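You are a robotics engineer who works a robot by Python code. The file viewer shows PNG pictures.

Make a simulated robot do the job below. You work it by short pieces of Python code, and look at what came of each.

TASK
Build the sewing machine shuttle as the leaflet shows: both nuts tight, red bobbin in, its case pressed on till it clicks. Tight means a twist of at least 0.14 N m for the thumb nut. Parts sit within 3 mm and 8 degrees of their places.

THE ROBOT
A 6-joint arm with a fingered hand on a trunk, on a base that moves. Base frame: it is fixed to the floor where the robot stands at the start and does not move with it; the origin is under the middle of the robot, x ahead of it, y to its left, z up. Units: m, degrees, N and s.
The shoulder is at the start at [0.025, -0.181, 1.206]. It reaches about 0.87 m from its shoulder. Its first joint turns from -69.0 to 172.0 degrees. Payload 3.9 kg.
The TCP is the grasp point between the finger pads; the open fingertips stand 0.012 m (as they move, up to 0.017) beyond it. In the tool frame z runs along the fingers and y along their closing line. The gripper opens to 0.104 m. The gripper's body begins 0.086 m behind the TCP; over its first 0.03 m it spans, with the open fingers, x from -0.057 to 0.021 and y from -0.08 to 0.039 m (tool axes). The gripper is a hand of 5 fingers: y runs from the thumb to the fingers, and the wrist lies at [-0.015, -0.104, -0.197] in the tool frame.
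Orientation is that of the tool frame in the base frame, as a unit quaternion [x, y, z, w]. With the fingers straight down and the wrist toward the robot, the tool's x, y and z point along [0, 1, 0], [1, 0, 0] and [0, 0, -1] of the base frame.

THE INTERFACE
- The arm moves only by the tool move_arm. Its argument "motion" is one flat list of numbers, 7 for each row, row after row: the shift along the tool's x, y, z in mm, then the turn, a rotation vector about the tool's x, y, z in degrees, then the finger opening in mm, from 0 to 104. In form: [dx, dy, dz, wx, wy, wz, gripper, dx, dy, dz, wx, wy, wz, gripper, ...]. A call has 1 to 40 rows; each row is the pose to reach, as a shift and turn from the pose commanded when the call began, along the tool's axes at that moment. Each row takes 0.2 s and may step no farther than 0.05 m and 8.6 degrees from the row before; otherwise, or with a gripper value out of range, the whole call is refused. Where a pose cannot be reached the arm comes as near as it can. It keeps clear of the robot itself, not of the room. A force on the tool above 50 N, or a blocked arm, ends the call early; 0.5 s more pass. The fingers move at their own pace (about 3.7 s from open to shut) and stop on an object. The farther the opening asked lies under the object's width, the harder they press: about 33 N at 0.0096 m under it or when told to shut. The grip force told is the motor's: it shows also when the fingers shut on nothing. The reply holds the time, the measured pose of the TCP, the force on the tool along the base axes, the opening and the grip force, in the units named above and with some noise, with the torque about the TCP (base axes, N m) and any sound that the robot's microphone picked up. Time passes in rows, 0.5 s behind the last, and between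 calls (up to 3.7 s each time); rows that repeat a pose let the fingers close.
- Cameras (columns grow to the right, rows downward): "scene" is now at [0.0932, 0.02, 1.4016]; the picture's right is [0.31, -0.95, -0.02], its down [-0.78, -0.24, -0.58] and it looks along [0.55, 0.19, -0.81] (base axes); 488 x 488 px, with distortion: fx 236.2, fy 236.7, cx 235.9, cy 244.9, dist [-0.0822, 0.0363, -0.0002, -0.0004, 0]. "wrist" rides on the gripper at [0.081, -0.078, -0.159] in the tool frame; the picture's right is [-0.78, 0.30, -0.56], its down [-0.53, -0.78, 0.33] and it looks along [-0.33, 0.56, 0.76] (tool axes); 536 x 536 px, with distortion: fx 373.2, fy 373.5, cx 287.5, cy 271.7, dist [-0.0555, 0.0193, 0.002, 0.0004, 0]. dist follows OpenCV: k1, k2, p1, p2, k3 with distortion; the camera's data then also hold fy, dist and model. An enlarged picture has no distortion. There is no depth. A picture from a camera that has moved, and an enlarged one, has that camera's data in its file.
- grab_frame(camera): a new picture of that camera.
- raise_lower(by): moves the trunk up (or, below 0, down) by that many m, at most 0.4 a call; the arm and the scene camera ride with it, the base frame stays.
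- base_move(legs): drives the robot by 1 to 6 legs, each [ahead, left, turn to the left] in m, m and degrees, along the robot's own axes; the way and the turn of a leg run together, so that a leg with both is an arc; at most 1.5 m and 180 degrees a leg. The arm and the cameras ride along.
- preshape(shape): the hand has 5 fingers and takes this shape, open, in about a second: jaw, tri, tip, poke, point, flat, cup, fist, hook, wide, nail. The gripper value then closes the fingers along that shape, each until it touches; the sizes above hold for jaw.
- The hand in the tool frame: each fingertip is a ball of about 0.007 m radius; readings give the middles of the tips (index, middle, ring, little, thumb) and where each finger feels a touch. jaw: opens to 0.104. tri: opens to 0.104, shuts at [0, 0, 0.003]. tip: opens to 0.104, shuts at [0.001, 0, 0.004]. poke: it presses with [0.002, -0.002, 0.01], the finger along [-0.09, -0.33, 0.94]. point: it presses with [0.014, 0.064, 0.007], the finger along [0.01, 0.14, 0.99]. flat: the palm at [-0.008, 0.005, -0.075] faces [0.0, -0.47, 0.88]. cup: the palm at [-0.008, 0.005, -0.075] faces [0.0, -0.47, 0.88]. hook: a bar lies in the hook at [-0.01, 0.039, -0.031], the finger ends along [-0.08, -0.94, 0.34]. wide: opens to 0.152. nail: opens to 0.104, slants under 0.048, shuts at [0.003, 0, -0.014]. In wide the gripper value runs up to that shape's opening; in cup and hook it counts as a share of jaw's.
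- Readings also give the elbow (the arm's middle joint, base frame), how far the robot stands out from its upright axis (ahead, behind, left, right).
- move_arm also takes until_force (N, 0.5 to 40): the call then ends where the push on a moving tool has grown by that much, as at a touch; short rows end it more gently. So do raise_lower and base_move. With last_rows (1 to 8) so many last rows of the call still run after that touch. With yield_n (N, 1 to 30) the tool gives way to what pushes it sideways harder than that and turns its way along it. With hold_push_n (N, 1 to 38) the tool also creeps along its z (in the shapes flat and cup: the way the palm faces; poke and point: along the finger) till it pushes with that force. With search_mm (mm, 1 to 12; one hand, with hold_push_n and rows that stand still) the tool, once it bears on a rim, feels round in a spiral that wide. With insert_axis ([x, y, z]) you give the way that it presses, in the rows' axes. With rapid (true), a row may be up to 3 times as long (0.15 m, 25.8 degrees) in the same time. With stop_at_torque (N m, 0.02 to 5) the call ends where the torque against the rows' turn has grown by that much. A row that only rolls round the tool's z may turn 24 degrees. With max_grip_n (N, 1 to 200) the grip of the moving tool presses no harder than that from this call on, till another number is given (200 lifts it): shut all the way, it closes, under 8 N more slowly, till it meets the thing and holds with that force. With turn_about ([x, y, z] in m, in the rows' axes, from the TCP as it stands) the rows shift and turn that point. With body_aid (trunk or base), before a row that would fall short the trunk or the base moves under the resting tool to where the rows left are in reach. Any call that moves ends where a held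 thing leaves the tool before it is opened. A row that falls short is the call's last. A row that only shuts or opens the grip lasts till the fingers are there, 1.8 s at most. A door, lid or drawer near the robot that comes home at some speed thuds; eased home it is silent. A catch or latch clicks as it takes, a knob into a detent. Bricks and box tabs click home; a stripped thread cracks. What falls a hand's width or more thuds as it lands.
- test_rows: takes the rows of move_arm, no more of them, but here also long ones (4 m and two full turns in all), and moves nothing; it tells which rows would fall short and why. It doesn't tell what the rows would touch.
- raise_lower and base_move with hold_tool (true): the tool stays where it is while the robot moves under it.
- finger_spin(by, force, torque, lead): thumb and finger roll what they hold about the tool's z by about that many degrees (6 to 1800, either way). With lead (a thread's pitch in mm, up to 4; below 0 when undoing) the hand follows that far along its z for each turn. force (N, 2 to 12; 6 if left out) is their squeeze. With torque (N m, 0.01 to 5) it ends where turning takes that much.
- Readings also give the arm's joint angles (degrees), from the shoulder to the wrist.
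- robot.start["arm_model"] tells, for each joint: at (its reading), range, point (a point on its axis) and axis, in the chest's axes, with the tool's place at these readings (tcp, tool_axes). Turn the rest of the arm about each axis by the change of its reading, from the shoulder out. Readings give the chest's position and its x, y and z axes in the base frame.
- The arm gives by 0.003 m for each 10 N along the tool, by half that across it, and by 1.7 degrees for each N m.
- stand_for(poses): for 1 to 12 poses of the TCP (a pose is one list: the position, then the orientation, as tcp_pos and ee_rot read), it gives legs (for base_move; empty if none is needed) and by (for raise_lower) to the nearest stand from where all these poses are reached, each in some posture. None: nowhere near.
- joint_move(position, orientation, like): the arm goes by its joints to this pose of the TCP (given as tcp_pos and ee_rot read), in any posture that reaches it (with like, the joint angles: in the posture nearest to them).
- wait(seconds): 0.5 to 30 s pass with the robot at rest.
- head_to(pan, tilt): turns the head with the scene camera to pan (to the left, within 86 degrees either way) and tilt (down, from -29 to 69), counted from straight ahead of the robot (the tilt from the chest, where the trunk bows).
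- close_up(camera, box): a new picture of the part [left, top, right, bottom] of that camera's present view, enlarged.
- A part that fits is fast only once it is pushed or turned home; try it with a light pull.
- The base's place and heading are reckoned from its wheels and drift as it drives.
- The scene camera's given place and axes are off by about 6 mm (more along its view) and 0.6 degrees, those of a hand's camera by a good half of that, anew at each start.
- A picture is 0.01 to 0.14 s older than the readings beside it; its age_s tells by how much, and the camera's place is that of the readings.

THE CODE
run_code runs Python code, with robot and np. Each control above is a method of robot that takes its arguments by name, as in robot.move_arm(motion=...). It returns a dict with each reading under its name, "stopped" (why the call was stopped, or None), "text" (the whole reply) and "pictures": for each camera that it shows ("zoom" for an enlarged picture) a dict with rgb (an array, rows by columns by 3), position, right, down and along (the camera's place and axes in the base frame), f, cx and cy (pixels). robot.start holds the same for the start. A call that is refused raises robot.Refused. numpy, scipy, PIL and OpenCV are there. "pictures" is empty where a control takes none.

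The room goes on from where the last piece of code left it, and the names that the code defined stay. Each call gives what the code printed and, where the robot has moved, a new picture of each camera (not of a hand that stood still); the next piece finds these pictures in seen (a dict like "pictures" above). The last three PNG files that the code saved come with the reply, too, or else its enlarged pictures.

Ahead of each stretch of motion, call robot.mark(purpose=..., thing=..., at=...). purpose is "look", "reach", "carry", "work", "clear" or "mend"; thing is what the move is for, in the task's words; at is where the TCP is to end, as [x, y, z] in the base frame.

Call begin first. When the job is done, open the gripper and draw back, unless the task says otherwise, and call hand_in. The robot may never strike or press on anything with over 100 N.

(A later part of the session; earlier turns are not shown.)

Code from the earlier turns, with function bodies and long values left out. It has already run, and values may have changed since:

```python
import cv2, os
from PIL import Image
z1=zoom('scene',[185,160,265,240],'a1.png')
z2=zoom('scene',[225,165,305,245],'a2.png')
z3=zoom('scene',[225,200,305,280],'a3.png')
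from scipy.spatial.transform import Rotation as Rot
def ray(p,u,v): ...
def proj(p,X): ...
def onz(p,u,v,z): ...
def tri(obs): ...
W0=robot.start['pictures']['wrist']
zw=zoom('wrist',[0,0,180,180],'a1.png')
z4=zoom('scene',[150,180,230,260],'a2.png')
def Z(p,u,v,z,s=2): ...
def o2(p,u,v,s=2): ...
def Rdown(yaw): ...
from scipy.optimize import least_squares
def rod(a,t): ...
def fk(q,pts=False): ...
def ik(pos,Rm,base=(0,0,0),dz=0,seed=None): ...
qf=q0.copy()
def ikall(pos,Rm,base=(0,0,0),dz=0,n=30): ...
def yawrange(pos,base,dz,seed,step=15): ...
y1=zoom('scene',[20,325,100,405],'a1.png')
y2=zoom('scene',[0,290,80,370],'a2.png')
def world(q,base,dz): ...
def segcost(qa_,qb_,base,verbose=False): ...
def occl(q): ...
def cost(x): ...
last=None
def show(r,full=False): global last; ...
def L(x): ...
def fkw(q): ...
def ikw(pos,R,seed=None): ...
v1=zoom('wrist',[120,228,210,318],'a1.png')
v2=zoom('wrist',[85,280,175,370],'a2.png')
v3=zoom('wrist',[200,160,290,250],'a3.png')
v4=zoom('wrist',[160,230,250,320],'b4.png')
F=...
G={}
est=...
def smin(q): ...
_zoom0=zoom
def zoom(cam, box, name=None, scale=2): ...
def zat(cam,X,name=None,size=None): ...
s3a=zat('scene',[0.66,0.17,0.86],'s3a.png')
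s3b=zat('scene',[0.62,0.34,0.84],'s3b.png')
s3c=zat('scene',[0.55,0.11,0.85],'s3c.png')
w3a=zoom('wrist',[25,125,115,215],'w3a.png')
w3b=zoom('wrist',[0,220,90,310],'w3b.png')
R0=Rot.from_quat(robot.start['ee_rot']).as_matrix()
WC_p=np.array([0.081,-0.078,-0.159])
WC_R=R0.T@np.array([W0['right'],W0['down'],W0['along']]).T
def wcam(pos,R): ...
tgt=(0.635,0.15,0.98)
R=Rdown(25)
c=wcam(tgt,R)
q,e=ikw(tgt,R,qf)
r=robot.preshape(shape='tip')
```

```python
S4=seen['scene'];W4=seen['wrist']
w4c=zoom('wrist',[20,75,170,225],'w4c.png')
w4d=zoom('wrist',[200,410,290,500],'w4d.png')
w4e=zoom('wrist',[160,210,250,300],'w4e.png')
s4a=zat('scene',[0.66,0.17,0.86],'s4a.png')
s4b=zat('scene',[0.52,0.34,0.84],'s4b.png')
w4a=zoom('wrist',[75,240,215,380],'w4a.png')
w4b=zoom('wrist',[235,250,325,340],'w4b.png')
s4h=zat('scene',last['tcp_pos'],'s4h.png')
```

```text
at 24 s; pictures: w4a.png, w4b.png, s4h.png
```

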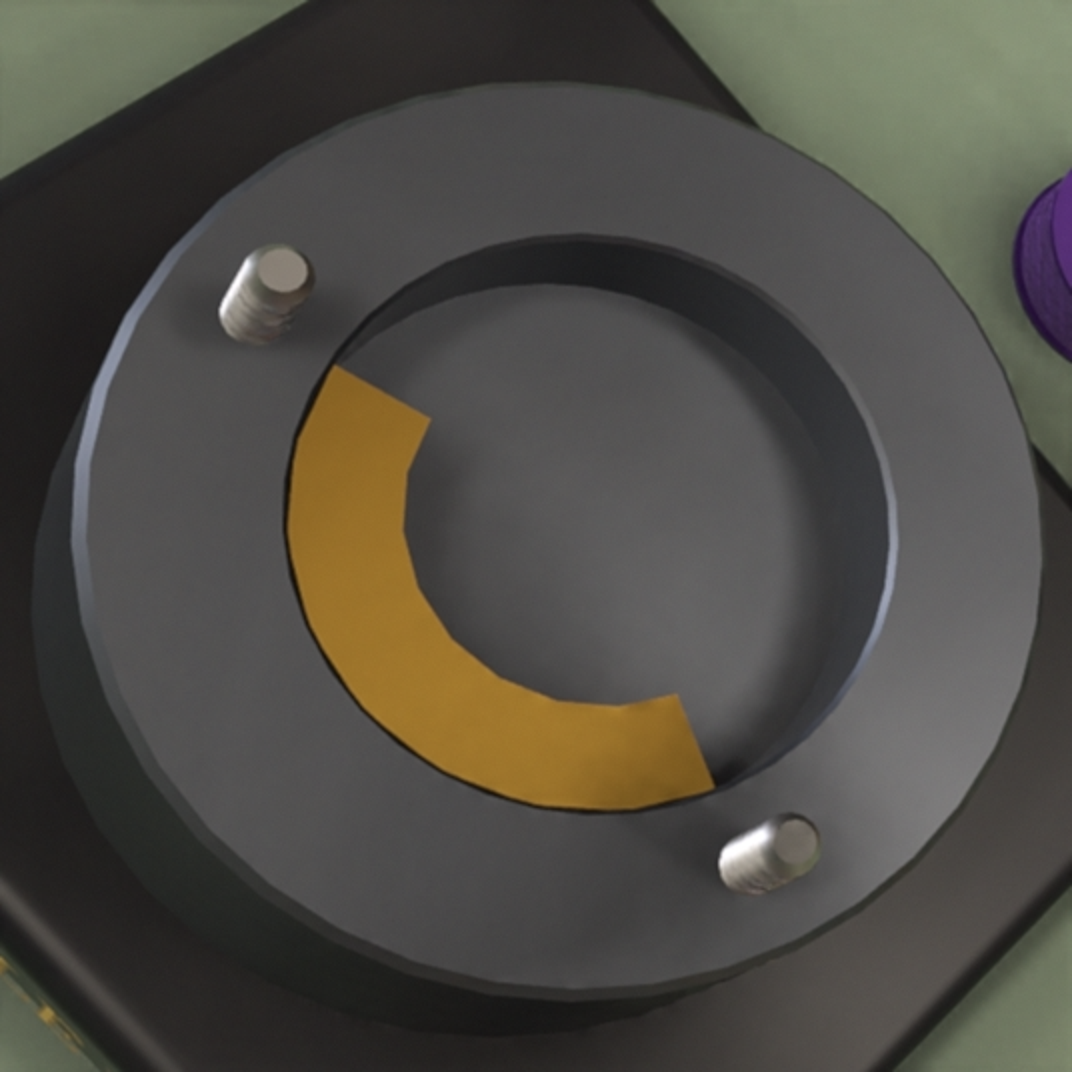

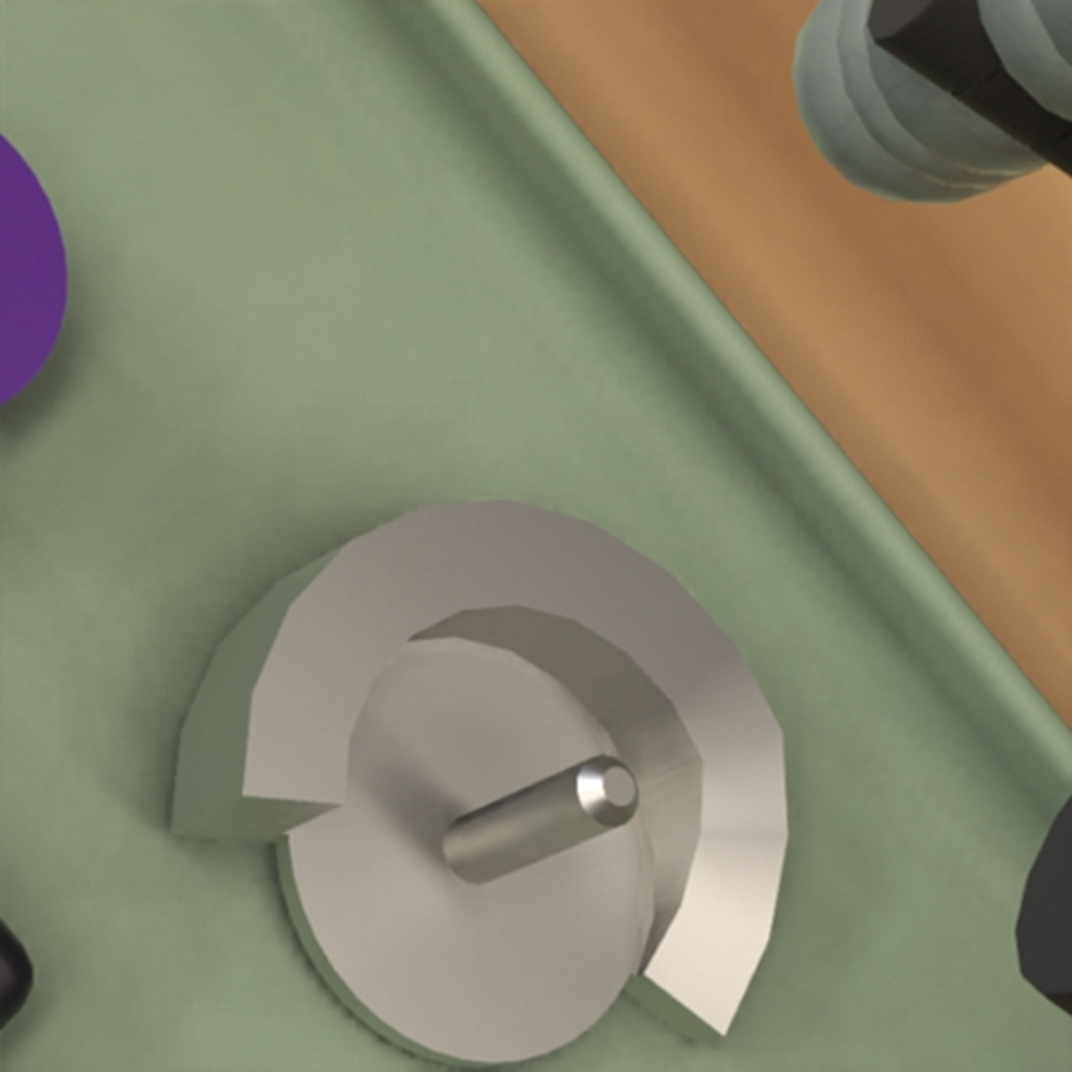

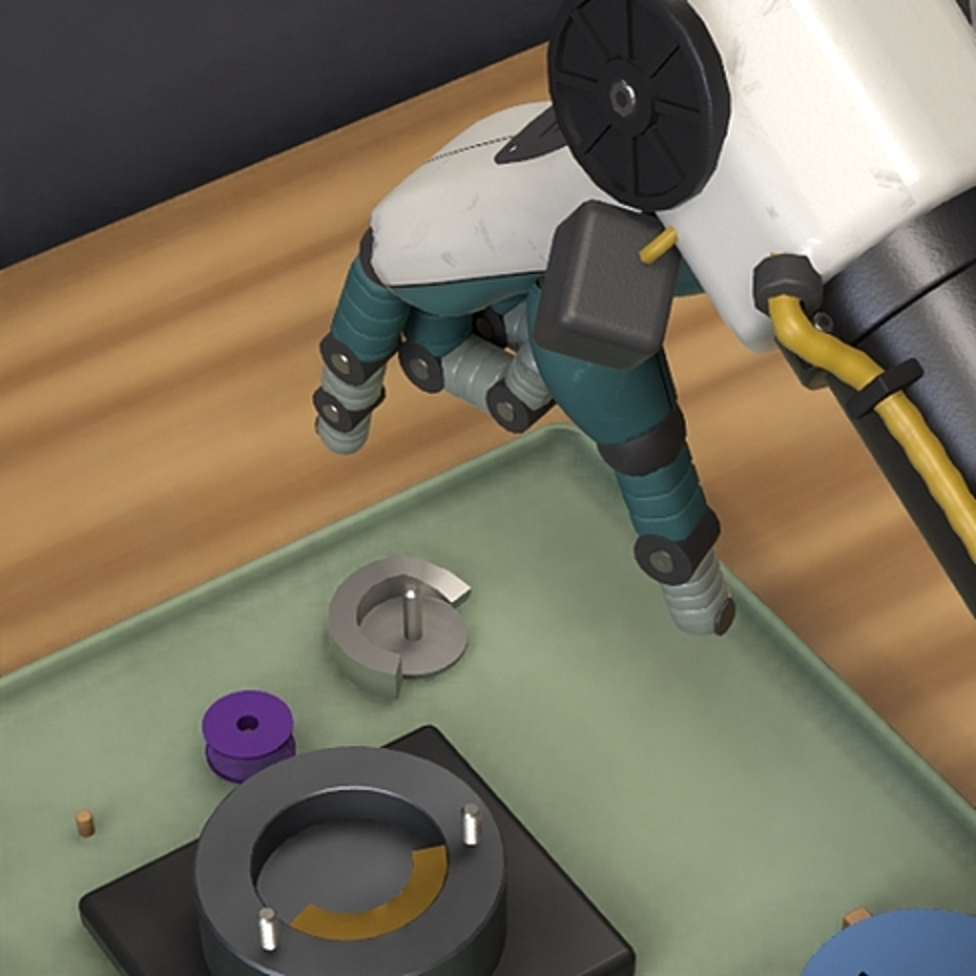

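View /workdir/runs/start0/w4c.png

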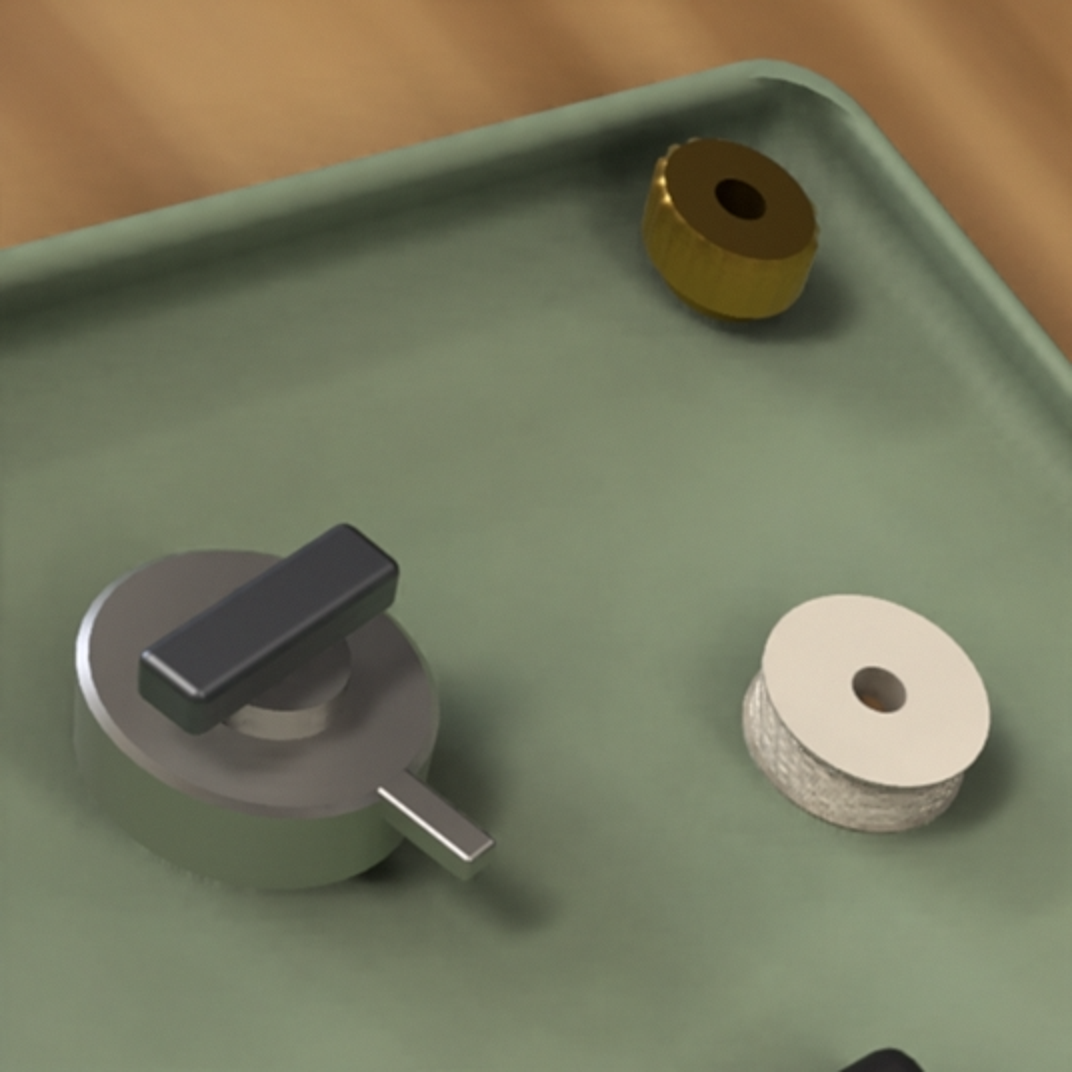

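View /workdir/runs/start0/s4b.png

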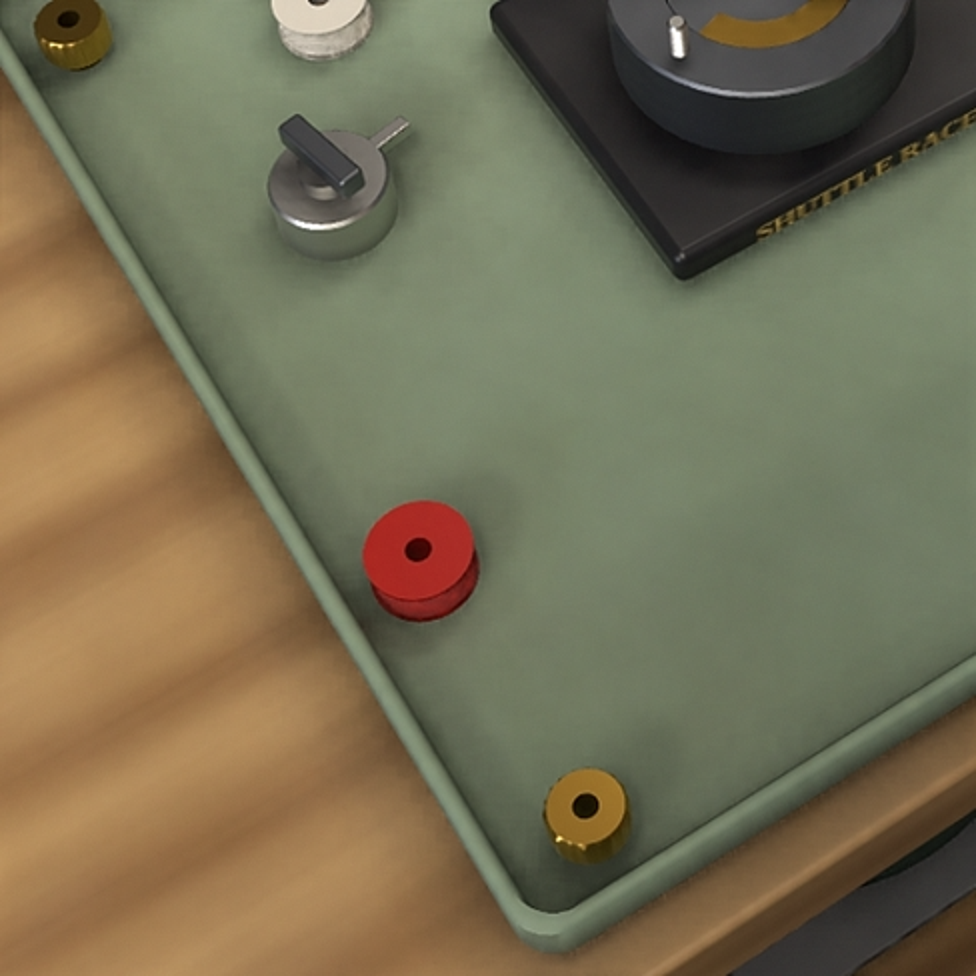

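```python
for p in [z1,z2,z3,z4]: p.update(cam='scene',t=0.0,old=True)
zw.update(cam='wrist',t=0.0,old=True)
for p in [v1,v2,v3,v4]: p.update(cam='wrist',t=7.5,old=True)
for p in [y1,y2]: p.update(cam='scene',t=1.7,old=True)
OBS=[]
def add(p,**kw):
    for k,(u,v) in kw.items(): OBS.append((k,)+o2(p,u,v))
for k,o in F.items():
    if k not in('c1',):
        for a in o: OBS.append((k,)+a)
add(zw,hookRout=(407,29))
add(z1,nut2=(189,187),white=(371,291),drvLin=(577,476),drvRin=(707,494))
add(y1,holeL=(514,660),holeR=(833,341));add(y2,hookRout=(550,198),purple=(44,475),sRtop=(116,638))
add(s3a,pintop=(504,331),sLtop=(359,653),sRtop=(564,549),purple=(340,464),hookRout=(564,328),hookRin=(546,341),hookLouttop=(491,418),hookLintop=(495,398),drvLin=(401,644),drvRin=(506,591))
add(s3b,nut2=(212,291),white=(462,269),red=(561,821))
add(s3c,holeL=(647,688),holeR=(776,533),notchL=(583,532),notchR=(599,517))
add(s4b,nut1=(585,805),red=(418,549),nut2=(68,19),sLtop=(676,21))
add(s4h,pintop=(411,591),sLtop=(266,914),sRtop=(471,809),purple=(247,723))
add(w3a,nut1=(584,670));add(w3b,red=(466,601))
add(w4a,sLtop=(284,269),sRtop=(797,841),drvLin=(431,418),drvRin=(678,694))
add(w4b,pintop=(618,786),pinbot=(473,849),hookRout=(724,1035),hookRin=(645,973),hookLouttop=(244,795),hookLintop=(341,804),hookLoutbot=(173,834))
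add(w4c,nut2=(741,199),white=(879,689))
TOBS=[]  # (picture,u,v,tool point,sigma m)
ZEQ=[('nut1','nut2',0),('red','white',0),('red','purple',0),('sLtop','sRtop',0),('drvLin','drvRin',0),('hookLouttop','hookLintop',0)]
ZFIX=[]
def skey(p): return (p['cam'],p['t'])
CAL=dict(scene=np.zeros(6),wrist=np.zeros(6),odo=np.zeros(3),st={})
def corr(p,cal=None,station=True):
    cal=cal or CAL
    M=np.array([p['right'],p['down'],p['along']]).T;o=np.array(p['position'])
    e=cal[p['cam']]+(cal['st'].get(skey(p),0) if station else 0)
    o=o+M@e[:3];M=M@Rot.from_rotvec(e[3:]).as_matrix()
    if p.get('old'):
        Rz=rod([0,0,1],cal['odo'][2]);o=Rz@o+[cal['odo'][0],cal['odo'][1],0];M=Rz@M
    d=dict(p);d.update(position=o,right=M[:,0],down=M[:,1],along=M[:,2]);return d
def bundle(verbose=True):
    global CAL,G
    from collections import Counter
    cnt=Counter(o[0] for o in OBS);names=[k for k in cnt if cnt[k]>1]
    obs=[o for o in OBS if o[0] in names]
    sts=sorted({skey(o[1]) for o in obs}|{skey(o[0]) for o in TOBS})
    X0=[tri([(corr(o[1]),o[2],o[3]) for o in obs if o[0]==k])[0] for k in names]
    sg=np.r_[[.004,.004,.008],np.radians([.5]*3),[.0022,.0022,.004],np.radians([.3]*3),[.01,.01,.02],np.tile(np.r_[[.0005]*3,np.radians([.08]*3)],len(sts))]
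    n=len(sg);pics={id(o[1]):o[1] for o in obs}
    def unpack(x):
        y=x[:n]*sg
        return dict(scene=y[:6],wrist=y[6:12],odo=y[12:15],st={s:y[15+6*i:21+6*i] for i,s in enumerate(sts)}),{k:X0[i]+x[n+3*i:n+3*i+3]*1e-3 for i,k in enumerate(names)}
    def f(x):
        cal,P=unpack(x);c={i:corr(p,cal) for i,p in pics.items()}
        r=[(proj(c[id(p)],P[k])-(u,v))/0.8 for k,p,u,v in obs]
        for p,u,v,tp,s in TOBS:
            X=p['tcp']+Rot.from_quat(p['rot']).apply(tp);cc=corr(p,cal,station=p['cam']=='scene')
            r.append((proj(cc,X)-(u,v))/p['f']*np.linalg.norm(X-cc['position'])/s)
        r.append([(P[a][2]-P[b][2]-d)/.0002 for a,b,d in ZEQ if a in P and b in P])
        r.append([(P[a][i]-z)/s for a,i,z,s in ZFIX])
        return np.r_[np.concatenate(r),x[:n]]
    s=least_squares(f,np.zeros(n+3*len(names)),loss='soft_l1',f_scale=2,max_nfev=15)
    CAL,P=unpack(s.x);G=P
    sd=np.sqrt(np.diag(np.linalg.inv(s.jac.T@s.jac)))
    if verbose:
        print('cost',s.cost,len(s.fun)-len(s.x))
        for c in ['scene','wrist']: print(c,CAL[c][:3]*1000,np.degrees(CAL[c][3:]))
        print('odo',CAL['odo'])
        for i,k in enumerate(names): print(k,P[k],sd[n+3*i:n+3*i+3].round(1))
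        print('big',[(o[0],skey(o[1]),s.fun[2*i:2*i+2].round(1)) for i,o in enumerate(obs) if np.abs(s.fun[2*i:2*i+2]).max()>2])
bundle()
def circ(c,r,n=90,a0=0,a1=360,R=None):
    a=np.radians(np.linspace(a0,a1,n));P=np.c_[r*np.cos(a),r*np.sin(a),0*a]
    return np.array(c)+(P if R is None else R.apply(P))
def overlay(p,curves,name,tips=True,scale=2):
    im=cv2.resize(p['rgb'],None,fx=scale,fy=scale,interpolation=cv2.INTER_CUBIC).copy();c=corr(p);curves=list(curves)
    if tips:
        for i in (0,4):
            X=p['tcp']+Rot.from_quat(p['rot']).apply(p['tips'][i]);d=X-c['position']
            curves.append(circ(X,.007,R=Rot.align_vectors([d],[[0,0,1]])[0]))
    for cv in curves:
        uv=(np.atleast_2d(proj(c,cv))+.5)*scale-.5
        if len(uv)==1: cv2.drawMarker(im,tuple(int(round(a)) for a in uv[0]),(255,0,255),cv2.MARKER_CROSS,14,1)
        else: cv2.polylines(im,[np.round(uv*16).astype(np.int32)],False,(255,0,255),1,cv2.LINE_AA,4)
    Image.fromarray(im).save(name)
overlay(w4d,[],'a1.png');overlay(w4b,[],'a2.png');overlay(s4h,[],'a3.png')
```

```text
cost 237.41972184581527 108
scene [ 1.4822 -1.4464  1.5239] [ 0.3433 -0.3248  0.1251]
wrist [ 0.1326  2.1973 -5.4164] [-0.1172 -0.0576  0.4969]
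odo [-0.0068  0.001  -0.0039]
holeL [0.4821 0.0996 0.8364] [1.1 1.2 1.3]
holeR [0.5086 0.0355 0.8372] [1.2 1.3 1.3]
notchL [0.5335 0.0874 0.8427] [1.2 1.3 1.3]
notchR [0.5361 0.0802 0.8429] [1.2 1.3 1.3]
sLtop [0.6147 0.2374 0.8819] [1.1 1.3 1.4]
sRtop [0.6201 0.168  0.8818] [1.1 1.3 1.4]
sLbot [0.6093 0.2319 0.872 ] [2.  2.5 1.5]
sRbot [0.6151 0.1639 0.8715] [2.2 2.5 1.5]
pintop [0.7361 0.1266 0.8506] [1.5 1.5 1.4]
pinbot [0.736  0.1265 0.8289] [1.5 1.5 1.4]
hookRout [0.7446 0.0998 0.8302] [1.5 1.5 1.4]
hookLouttop [0.7141 0.1444 0.8395] [1.4 1.4 1.4]
hookLintop [0.721  0.1387 0.8396] [1.4 1.4 1.4]
hookLoutbot [0.7143 0.144  0.827 ] [1.4 1.4 1.4]
nut1 [0.4317 0.3557 0.8433] [0.9 1.3 1.5]
red [0.519  0.3638 0.8395] [1.  1.3 1.5]
purple [0.7185 0.1955 0.8395] [1.4 1.5 1.5]
nut2 [0.7382 0.3867 0.8401] [1.3 1.6 1.6]
white [0.7116 0.3169 0.8362] [1.4 1.5 1.7]
drvLin [0.6255 0.2219 0.8587] [1.5 1.3 3. ]
drvRin [0.6283 0.1854 0.8587] [1.5 1.3 3. ]
hookRin [0.7487 0.1061 0.8204] [5.  2.3 7. ]
big [('sLtop', ('wrist', 7.5), array([-3.5,  1.4])), ('sRtop', ('wrist', 7.5), array([-3.8,  2.6])), ('sLbot', ('scene', 0.0), array([7.7, 3.6])), ('sRbot', ('scene', 0.0), array([6.4, 4.4])), ('nut1', ('scene', 0.0), array([-1.5, -2.6])), ('red', ('wrist', 7.5), array([-1.8, -3.4])), ('drvLin', ('scene', 0.0), array([0.1, 7.9])), ('drvRin', ('scene', 0.0), array([0.7, 8.6])), ('hookRin', ('scene', 11.9), array([-1.1,  4.4])), ('hookLouttop', ('scene', 11.9), array([-0.7, -2.2])), ('hookLintop', ('scene', 11.9), array([ 0.3, -2.1])), ('drvLin', ('scene', 11.9), array([-3.6,  7.5])), ('drvRin', ('scene', 11.9), array([-3.6,  7.3])), ('notchL', ('scene', 11.9), array([2.2, 0.3]))]
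at 24 s; pictures: a1.png, a2.png, a3.png
```

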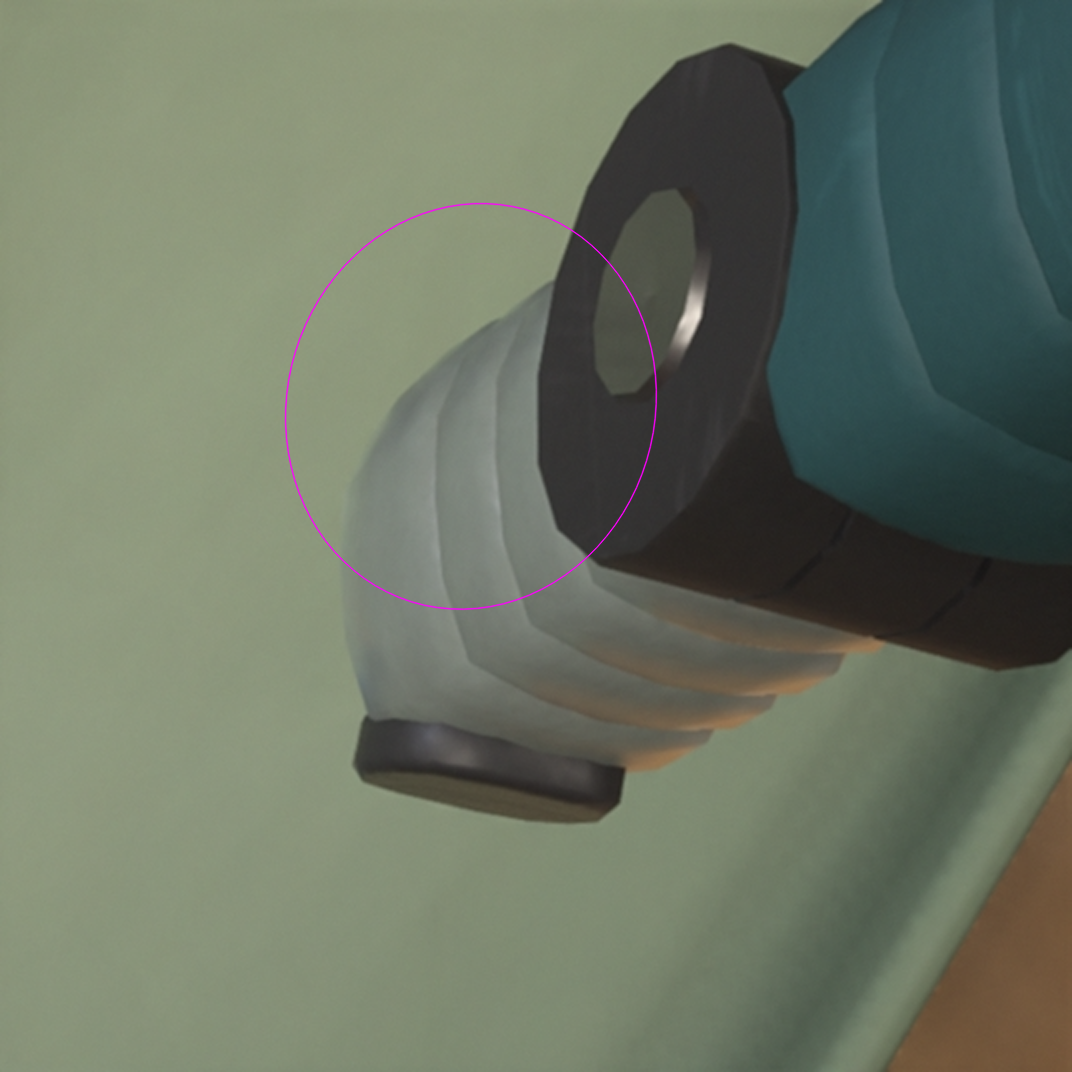

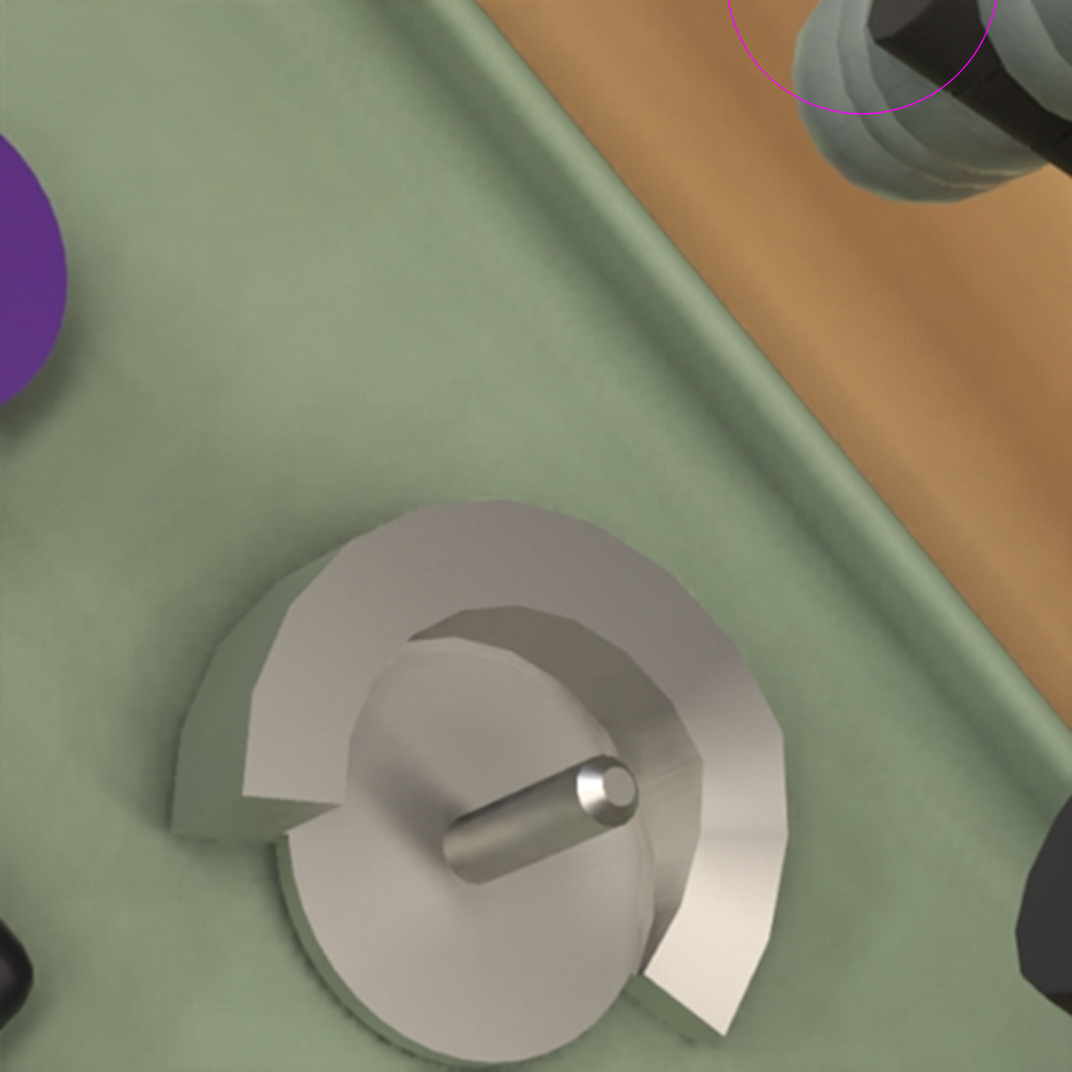

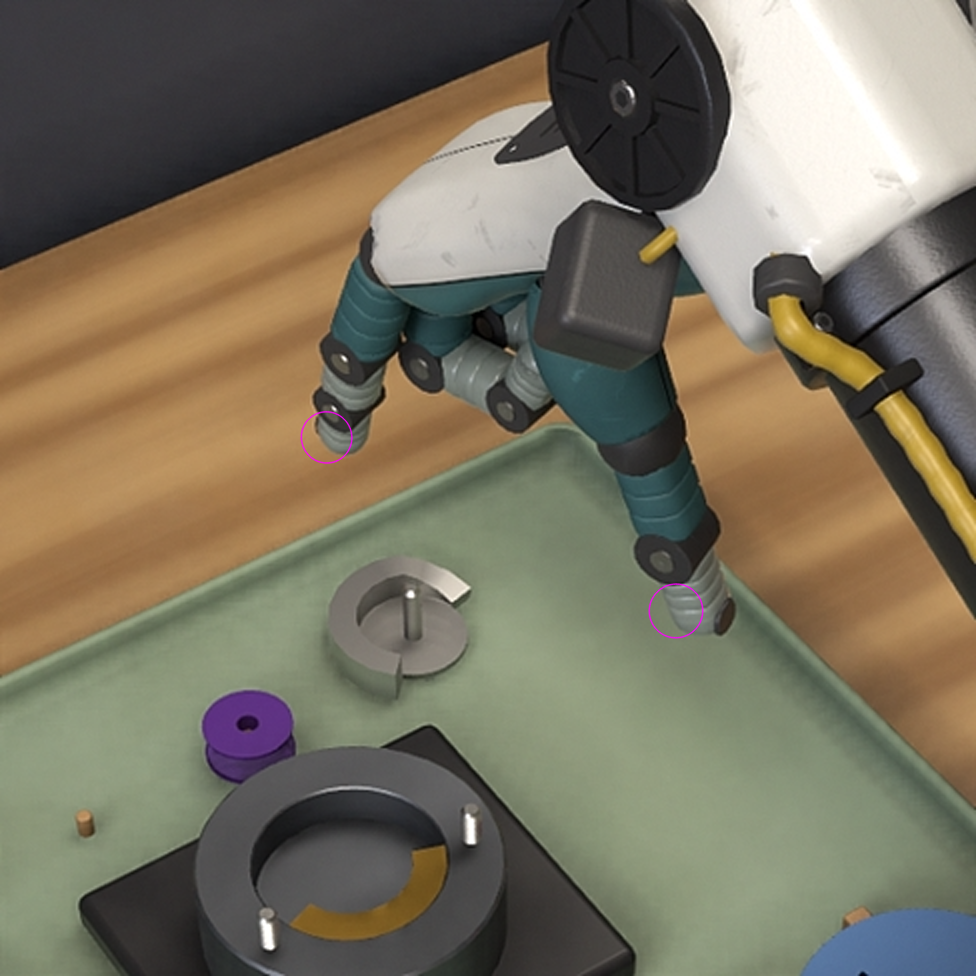

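```python
for p in [W4,w4a,w4b,w4c,w4d,S4,s4a,s4b,s4h]: print(p['position'],p['along'],p['f'],p['cx'],p['cy'])
print(Rot.from_quat(last['ee_rot']).inv().apply(W4['position']-last['tcp_pos']), last['ee_rot'])
def toolpose(p):
    # tool pose from the wrist camera's given pose (more digits than ee_rot)
    M=np.array([p['right'],p['down'],p['along']]).T@WC_R.T
    return p['position']-M@WC_p,Rot.from_matrix(M)
a=[];b=[]
for p in [w3a,w4a]:
    Ri=Rot.from_quat(p['rot']).inv();a.append(Ri.apply(p['position']-p['tcp']));b.append((Ri*Rot.from_matrix(np.array([p['right'],p['down'],p['along']]).T)).as_quat())
a.append(R0.T@(W0['position']-robot.start['tcp_pos']));b.append(Rot.from_matrix(WC_R).as_quat())
print(np.array(a),np.array(b))
def gn(f,x,it=8):
    for k in range(it):
        r=f(x);J=np.array([(f(x+1e-3*e)-r)/1e-3 for e in np.eye(len(x))]).T
        w=1/np.sqrt(np.sqrt(1+(r/2.5)**2)) if k>1 else np.ones_like(r)
        dx=np.linalg.lstsq(J*w[:,None],-r*w,rcond=None)[0];x=x+dx
        if k>2 and np.abs(dx).max()<0.02: break
    class S: pass
    s=S();s.x=x;s.fun=f(x);s.jac=J*w[:,None];s.cost=(s.fun**2).sum();return s
import inspect
def bundle(verbose=True,only=None):
    global CAL,G
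    from collections import Counter
    cnt=Counter(o[0] for o in OBS);names=[k for k in cnt if cnt[k]>1]
    obs=[o for o in OBS if o[0] in names]
    sts=sorted({skey(o[1]) for o in obs}|{skey(o[0]) for o in TOBS})
    X0=[tri([(corr(o[1]),o[2],o[3]) for o in obs if o[0]==k])[0] for k in names]
    sg=np.r_[[.004,.004,.008],np.radians([.5]*3),[.0022,.0022,.004],np.radians([.3]*3),[.01,.01,.02],np.tile(np.r_[[.0005]*3,np.radians([.08]*3)],len(sts))]
    n=len(sg);pics={id(o[1]):o[1] for o in obs}
    grp={i:[j for j,o in enumerate(obs) if id(o[1])==i] for i in pics};UV=np.array([o[2:] for o in obs])
    def unpack(x):
        y=x[:n]*sg
        return dict(scene=y[:6],wrist=y[6:12],odo=y[12:15],st={s:y[15+6*i:21+6*i] for i,s in enumerate(sts)}),{k:X0[i]+x[n+3*i:n+3*i+3]*1e-3 for i,k in enumerate(names)}
    def f(x):
        cal,P=unpack(x);e=np.zeros_like(UV)
        for i,js in grp.items(): e[js]=(proj(corr(pics[i],cal),[P[obs[j][0]] for j in js])-UV[js])/0.8
        r=[e.ravel()]
        for p,u,v,tp,s in TOBS:
            if p['cam']=='wrist': o,R=toolpose(p)
            else: o,R=p['tcp'],Rot.from_quat(p['rot'])
            X=o+R.apply(tp);cc=corr(p,cal,station=p['cam']=='scene')
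            r.append((proj(cc,X)-(u,v))/p['f']*np.linalg.norm(X-cc['position'])/s)
        r.append([(P[a][2]-P[b][2]-d)/.0002 for a,b,d in ZEQ if a in P and b in P])
        r.append([(P[a][i]-z)/s for a,i,z,s in ZFIX])
        return np.r_[np.concatenate(r),x[:n]]
    s=gn(f,np.zeros(n+3*len(names)))
    CAL,P=unpack(s.x);G=P
    sd=np.sqrt(np.diag(np.linalg.inv(s.jac.T@s.jac)))
    if verbose:
        print('cost',s.cost,len(s.fun)-len(s.x))
        for c in ['scene','wrist']: print(c,CAL[c][:3]*1000,np.degrees(CAL[c][3:]))
        print('odo',CAL['odo'],'max station',np.abs(s.x[15:n]).max().round(1))
        for i,k in enumerate(names):
            if only is None or k in only: print(k,P[k],sd[n+3*i:n+3*i+3].round(1))
        print('big',[(o[0],skey(o[1]),s.fun[2*i:2*i+2].round(1)) for i,o in enumerate(obs) if np.abs(s.fun[2*i:2*i+2]).max()>2.5])
        print('tips',s.fun[2*len(obs):2*len(obs)+2*len(TOBS)].round(1))
TOBS=[o2(w4d,530,570)+(w4d['tips'][4],.0007),o2(w4b,925,75)+(w4b['tips'][0],.0007),o2(s4h,343,427)+(s4h['tips'][0],.001),o2(s4h,697,605)+(s4h['tips'][4],.001)]
bundle()
```

```text
[0.5303 0.1912 1.137 ] [ 0.6453 -0.0715 -0.7606] 373.2 287.5 271.7
[0.5304 0.1912 1.1371] [ 0.6452 -0.0713 -0.7607] 1388.0 806.1 123.8
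[0.5304 0.1912 1.1371] [ 0.6453 -0.0713 -0.7607] 2217.9 312.8 129.4
[0.5304 0.1912 1.1371] [ 0.6453 -0.0713 -0.7607] 1255.5 934.1 691.3
[0.5304 0.1912 1.1371] [ 0.6453 -0.0713 -0.7607] 2147.1 517.2 -799.2
[0.148  0.4196 1.5071] [ 0.5311 -0.2996 -0.7926] 236.2 235.9 244.9
[0.148  0.4196 1.5071] [ 0.5311 -0.2996 -0.7926] 1408.5 300.2 336.9
[0.148  0.4196 1.5071] [ 0.5311 -0.2996 -0.7926] 1395.0 457.8 20.4
[0.148  0.4196 1.5071] [ 0.5311 -0.2996 -0.7926] 1402.4 253.5 466.5
[ 0.0803 -0.0786 -0.1575] [0.537, 0.843, -0.002, 0.0]
[[ 0.0814 -0.0783 -0.1591]
 [ 0.0803 -0.0785 -0.1576]
 [ 0.082  -0.0792 -0.1577]] [[-0.2441  0.2438  0.9105  0.2281]
 [-0.2457  0.2447  0.9099  0.2278]
 [-0.2445  0.2434  0.9104  0.2282]]
cost 65.46612665123817 116
scene [-0.0495  1.5786  6.1627] [ 0.4877 -0.5532  0.0992]
wrist [-2.3604  0.5699 -2.9097] [0.0843 0.1016 0.2617]
odo [-0.0029  0.0044 -0.0032] max station 0.6
holeL [0.4862 0.1053 0.8346] [0.6 0.6 0.7]
holeR [0.5129 0.0415 0.8355] [0.6 0.6 0.7]
notchL [0.5377 0.0936 0.841 ] [0.6 0.6 0.7]
notchR [0.5403 0.0865 0.8412] [0.6 0.6 0.7]
sLtop [0.6164 0.2425 0.8813] [0.6 0.5 0.7]
sRtop [0.6222 0.1733 0.8812] [0.6 0.5 0.7]
sLbot [0.6156 0.2421 0.8692] [0.8 0.7 0.8]
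sRbot [0.6218 0.1735 0.8689] [0.8 0.7 0.7]
pintop [0.7387 0.1327 0.8499] [0.9 0.6 0.8]
pinbot [0.7386 0.1326 0.8283] [0.9 0.6 0.8]
hookRout [0.7474 0.106  0.8296] [0.9 0.6 0.8]
hookLouttop [0.7166 0.1504 0.8388] [0.8 0.5 0.8]
hookLintop [0.7236 0.1447 0.8389] [0.8 0.6 0.8]
hookLoutbot [0.7169 0.15   0.8263] [0.8 0.6 0.8]
nut1 [0.4343 0.3597 0.8419] [0.5 0.7 0.7]
red [0.5218 0.3681 0.8387] [0.6 0.6 0.8]
purple [0.7215 0.2015 0.8386] [0.8 0.6 0.8]
nut2 [0.7377 0.3911 0.8419] [0.9 0.7 0.7]
white [0.711  0.3212 0.8387] [0.8 0.6 0.8]
drvLin [0.624 0.226 0.867] [0.7 0.5 0.8]
drvRin [0.627  0.1907 0.867 ] [0.7 0.5 0.8]
hookRin [0.7419 0.1158 0.8334] [2.2 1.  3. ]
big [('sRtop', ('wrist', 7.5), array([-1. ,  3.1]))]
tips [ 0.4 -0.8 -0.1  0.8  0.7  1.   0.1 -0.3]
at 24 s; pictures: none, as the robot has not moved
```

```python
from scipy.ndimage import map_coordinates, gaussian_filter
def C(p,u,v,z): return Z(corr(p),u,v,z)
def fitc(P):
    P=np.array(P);A=np.c_[2*P[:,:2],np.ones(len(P))];s=np.linalg.lstsq(A,(P[:,:2]**2).sum(1),rcond=None)[0]
    r=np.sqrt(s[2]+s[0]**2+s[1]**2);return np.r_[s[:2],P[:,2].mean()],r,(np.linalg.norm(P[:,:2]-s[:2],axis=1)-r).std()*1000
def ang(v): return np.degrees(np.arctan2(v[1],v[0]))
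zt=0.869
print('bore',fitc([C(w4a,u,v,zt) for u,v in [(283,505),(570,234),(898,530),(590,814),(345,343),(790,300),(830,720),(380,728)]]))
print('outer',fitc([C(w4a,u,v,zt-.001) for u,v in [(71,520),(540,82),(1042,560),(570,1001),(210,210),(880,205),(950,815),(190,825)]]))
print('drv in',fitc([C(w4a,u,v,.867) for u,v in [(431,418),(408,472),(404,530),(419,587),(452,638),(500,678),(557,701),(618,706),(678,694)]]))
cc=fitc([C(w4a,u,v,zt) for u,v in [(283,505),(570,234),(898,530),(590,814),(345,343),(790,300),(830,720),(380,728)]])[0]
for z in [.853,.855,.857]: print('floor',z,[np.linalg.norm((C(w4a,u,v,z)-cc)[:2]).round(4) for u,v in [(540,283),(420,311),(660,305)]])
print('drv ang',[ang(C(w4a,u,v,.867)-cc) for u,v in [(431,418),(335,364),(678,694),(715,787)]])
print('stud',ang(G['sLtop']-G['sRtop'])-90,[(ang(G[k]-cc),np.linalg.norm((G[k]-cc)[:2])) for k in ['sLtop','sRtop']])
h=G['pinbot']
print('hook',[(ang(G[k]-h),np.linalg.norm((G[k]-h)[:2])) for k in ['hookRout','hookLouttop','hookLintop']])
print('pin d',np.linalg.norm(C(w4b,598,755,.8485)-C(w4b,612,828,.8485)),'stud d',np.linalg.norm(C(w4a,262,246,.88)-C(w4a,298,304,.88)))
RC=cc.copy();RY=ang(G['sLtop']-G['sRtop'])-90
```

```text
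bore (array([0.6317, 0.2088, 0.869 ]), np.float64(0.029283094390496065), np.float64(0.2586891972638635))
outer (array([0.6313, 0.2092, 0.868 ]), np.float64(0.04578904936840247), np.float64(0.20940617827678437))
drv in (array([0.6319, 0.2089, 0.867 ]), np.float64(0.018818916828421302), np.float64(0.030627205232091666))
floor 0.853 [np.float64(0.0293), np.float64(0.029), np.float64(0.0293)]
floor 0.855 [np.float64(0.0286), np.float64(0.0286), np.float64(0.0285)]
floor 0.857 [np.float64(0.0279), np.float64(0.0282), np.float64(0.0276)]
drv ang [np.float64(114.05515653885668), np.float64(114.28270077928853), np.float64(-104.66176296085845), np.float64(-104.88997563778634)]
stud 4.789771747658762 [(np.float64(114.44908745404815), np.float64(0.03696453756564788)), (np.float64(-104.99105793912149), np.float64(0.03674647503604038))]
hook [(np.float64(-71.74392229211504), np.float64(0.027979401837249757)), (np.float64(141.04990753817808), np.float64(0.028225936106246182)), (np.float64(141.25629893082052), np.float64(0.01929367492452024))]
pin d 0.006089308372319918 stud d 0.006137818924607189
at 24 s; pictures: none, as the robot has not moved
```

```python
from scipy.spatial.transform import Slerp
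from scipy.ndimage import gaussian_filter1d
def pose(): return toolpose(robot.grab_frame(camera='wrist')['pictures']['wrist'])
def yawof(R): return ang(R.as_matrix()[:,1])
GRIP=104
def plan(wps,grip=None,v=0.028,w=7.0,blend=0.008,hold=0,start=None,nmin=2):
    """wps: list of (pos,R or None). Smooth rows from the present pose."""
    p0,R0_=start or pose()
    P=[p0];Rs=[R0_]
    for p,R in wps: P.append(np.array(p,float));Rs.append(Rs[-1] if R is None else R)
    P=np.array(P);Rs=Rot.concatenate(Rs)
    seg=np.maximum(np.linalg.norm(np.diff(P,axis=0),axis=1)/v,np.degrees((Rs[:-1].inv()*Rs[1:]).magnitude())/w)+1e-6
    s=np.r_[0,np.cumsum(seg)];u=np.linspace(0,s[-1],600)
    D=np.c_[np.array([np.interp(u,s,P[:,i]) for i in range(3)]).T,(R0_.inv()*Slerp(s,Rs)(np.clip(u,0,s[-1]))).as_rotvec(degrees=True)]
    if len(wps)>1:
        sg=min(100,blend/v/s[-1]*600);E=np.vstack([2*D[0]-D[:0:-1],D,2*D[-1]-D[-2::-1]]);D=gaussian_filter1d(E,sg,axis=0)[599:1199]
    n=max(nmin,int(np.ceil(s[-1]+2*min(1,s[-1]/2))))
    k=np.arange(n);sp=np.minimum(1,np.minimum(k+1,n-k)/3);tt=np.cumsum(sp)/sp.sum()*s[-1]
    X=np.array([np.interp(tt,u,D[:,i]) for i in range(6)]).T
    g=GRIP if grip is None else grip
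    gs=np.array([g(t/s[-1]) for t in tt]) if callable(g) else np.full(n,g)
    rows=np.c_[R0_.inv().apply(X[:,:3]-p0)*1000,X[:,3:],gs]
    return np.vstack([rows]+[rows[-1:]]*hold)
def run(rows,**kw):
    global GRIP
    rows=np.array(rows,float);r=robot.move_arm(motion=L(rows.ravel()),**kw);GRIP=rows[-1,6];show(r)
    p,R=pose();print('pose',p,'yaw',round(yawof(R),2),'z',R.as_matrix()[:,2]);return r
def test(rows):
    t=robot.test_rows(motion=L(np.array(rows).ravel()))['text'];print(t);return t
HK=(G['pintop']+G['pinbot'])/2
for yaw in [34.7,25,15]:
    print(yaw,ikw([HK[0],HK[1],.846],Rdown(yaw)))
    test(plan([([HK[0]-.01,HK[1],.92],Rdown(yaw)),([HK[0],HK[1],.846],None)],16))
```

```text
34.7 (array([ 58.4071,  19.1882,   0.    ,  18.3334,  43.3301, -55.8329, -62.9702]), np.float64(5.142811899929306))
would fall short: row 9 (row 9: the arm is stretched; short by 0.008 m and 0.0 degrees; the last pose is in reach with the trunk moved by -0.15 m; with body_aid the robot looks for a place from which the rows are in reach)
fingertips at the last pose, as now bent (base frame): [[0.786, 0.166, 0.845], [0.741, 0.124, 0.894], [0.746, 0.108, 0.903], [0.751, 0.098, 0.908], [0.689, 0.099, 0.845]]
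25 (array([ 49.7286,  18.3993,   0.    ,  33.6764,  37.4868, -56.2446, -45.576 ]), np.float64(3.0453693007418783e-13))
every row is in reach
fingertips at the last pose, as now bent (base frame): [[0.79, 0.158, 0.845], [0.739, 0.123, 0.894], [0.741, 0.107, 0.903], [0.745, 0.096, 0.908], [0.684, 0.108, 0.845]]
15 (array([ 43.8369,  17.1033,   0.    ,  43.4116,  29.5053, -54.8424, -29.3759]), np.float64(1.8204685821339807e-13))
every row is in reach
fingertips at the last pose, as now bent (base frame): [[0.794, 0.148, 0.845], [0.737, 0.123, 0.894], [0.737, 0.107, 0.903], [0.739, 0.096, 0.908], [0.68, 0.117, 0.845]]
at 27 s; pictures: scene, wrist
```

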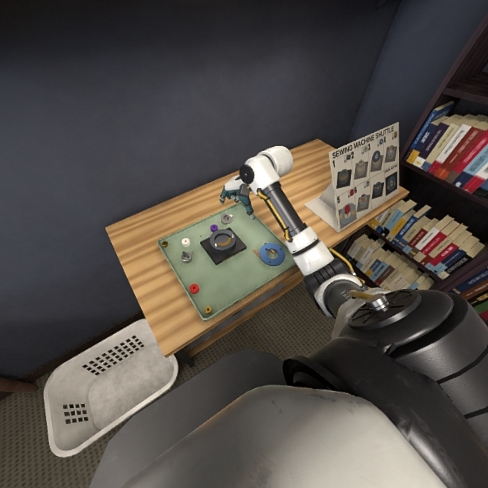

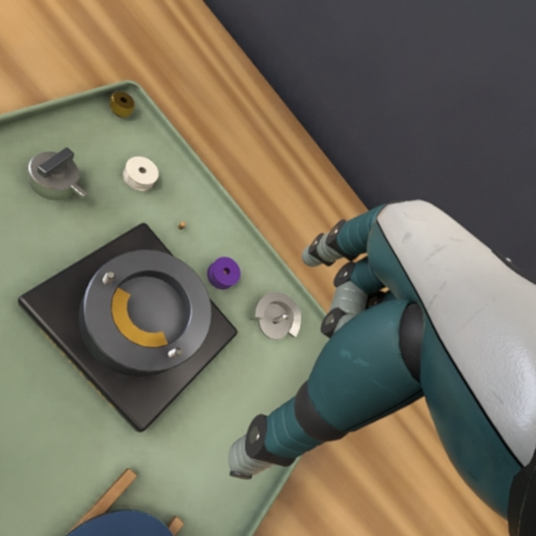

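```python
robot.mark(purpose='reach',thing='shuttle hook',at=L([HK[0],HK[1],.848]))
r=run(plan([([HK[0]-.004,HK[1]+.001,.905],Rdown(25)),([HK[0],HK[1],.872],None)],15,v=0.014,blend=.015))
def look(tag,X=None,size=None,order='sw'):
    X=pose()[0] if X is None else X
    s=zat('scene',X,f's{tag}.png');w=zat('wrist',X,f'w{tag}.png',size);return s,w
s5,w5=look(5,[HK[0],HK[1],.85],130)
```

```text
t: 30.9
tcp_pos: [0.7377, 0.1334, 0.8741]
ee_rot: [0.537, 0.843, 0.0, -0.001]
wrist_force: [-0.5, -0.7, 0.3]
torque: [-0.02, 0.02, 0.0]
grip_width: 0.0137
gripper_force: 0.0
fingertips: [[-0.0002, 0.0135, 0.0041], [-0.0089, -0.0037, -0.0469], [-0.0247, -0.0073, -0.0561], [-0.037, -0.0082, -0.0628], [-0.0001, -0.0162, 0.0036]]
joint angles: [45.4, 19.1, 0.0, 46.6, 35.6, -63.2, -39.1]
joints allow a turn about the tool's z of: [100.0, -10.0]
stopped: None
pose [0.737  0.1325 0.8717] yaw 25.0 z [-0.0006 -0.0002 -1.    ]
at 31 s; pictures: scene, wrist, s5.png, w5.png
```

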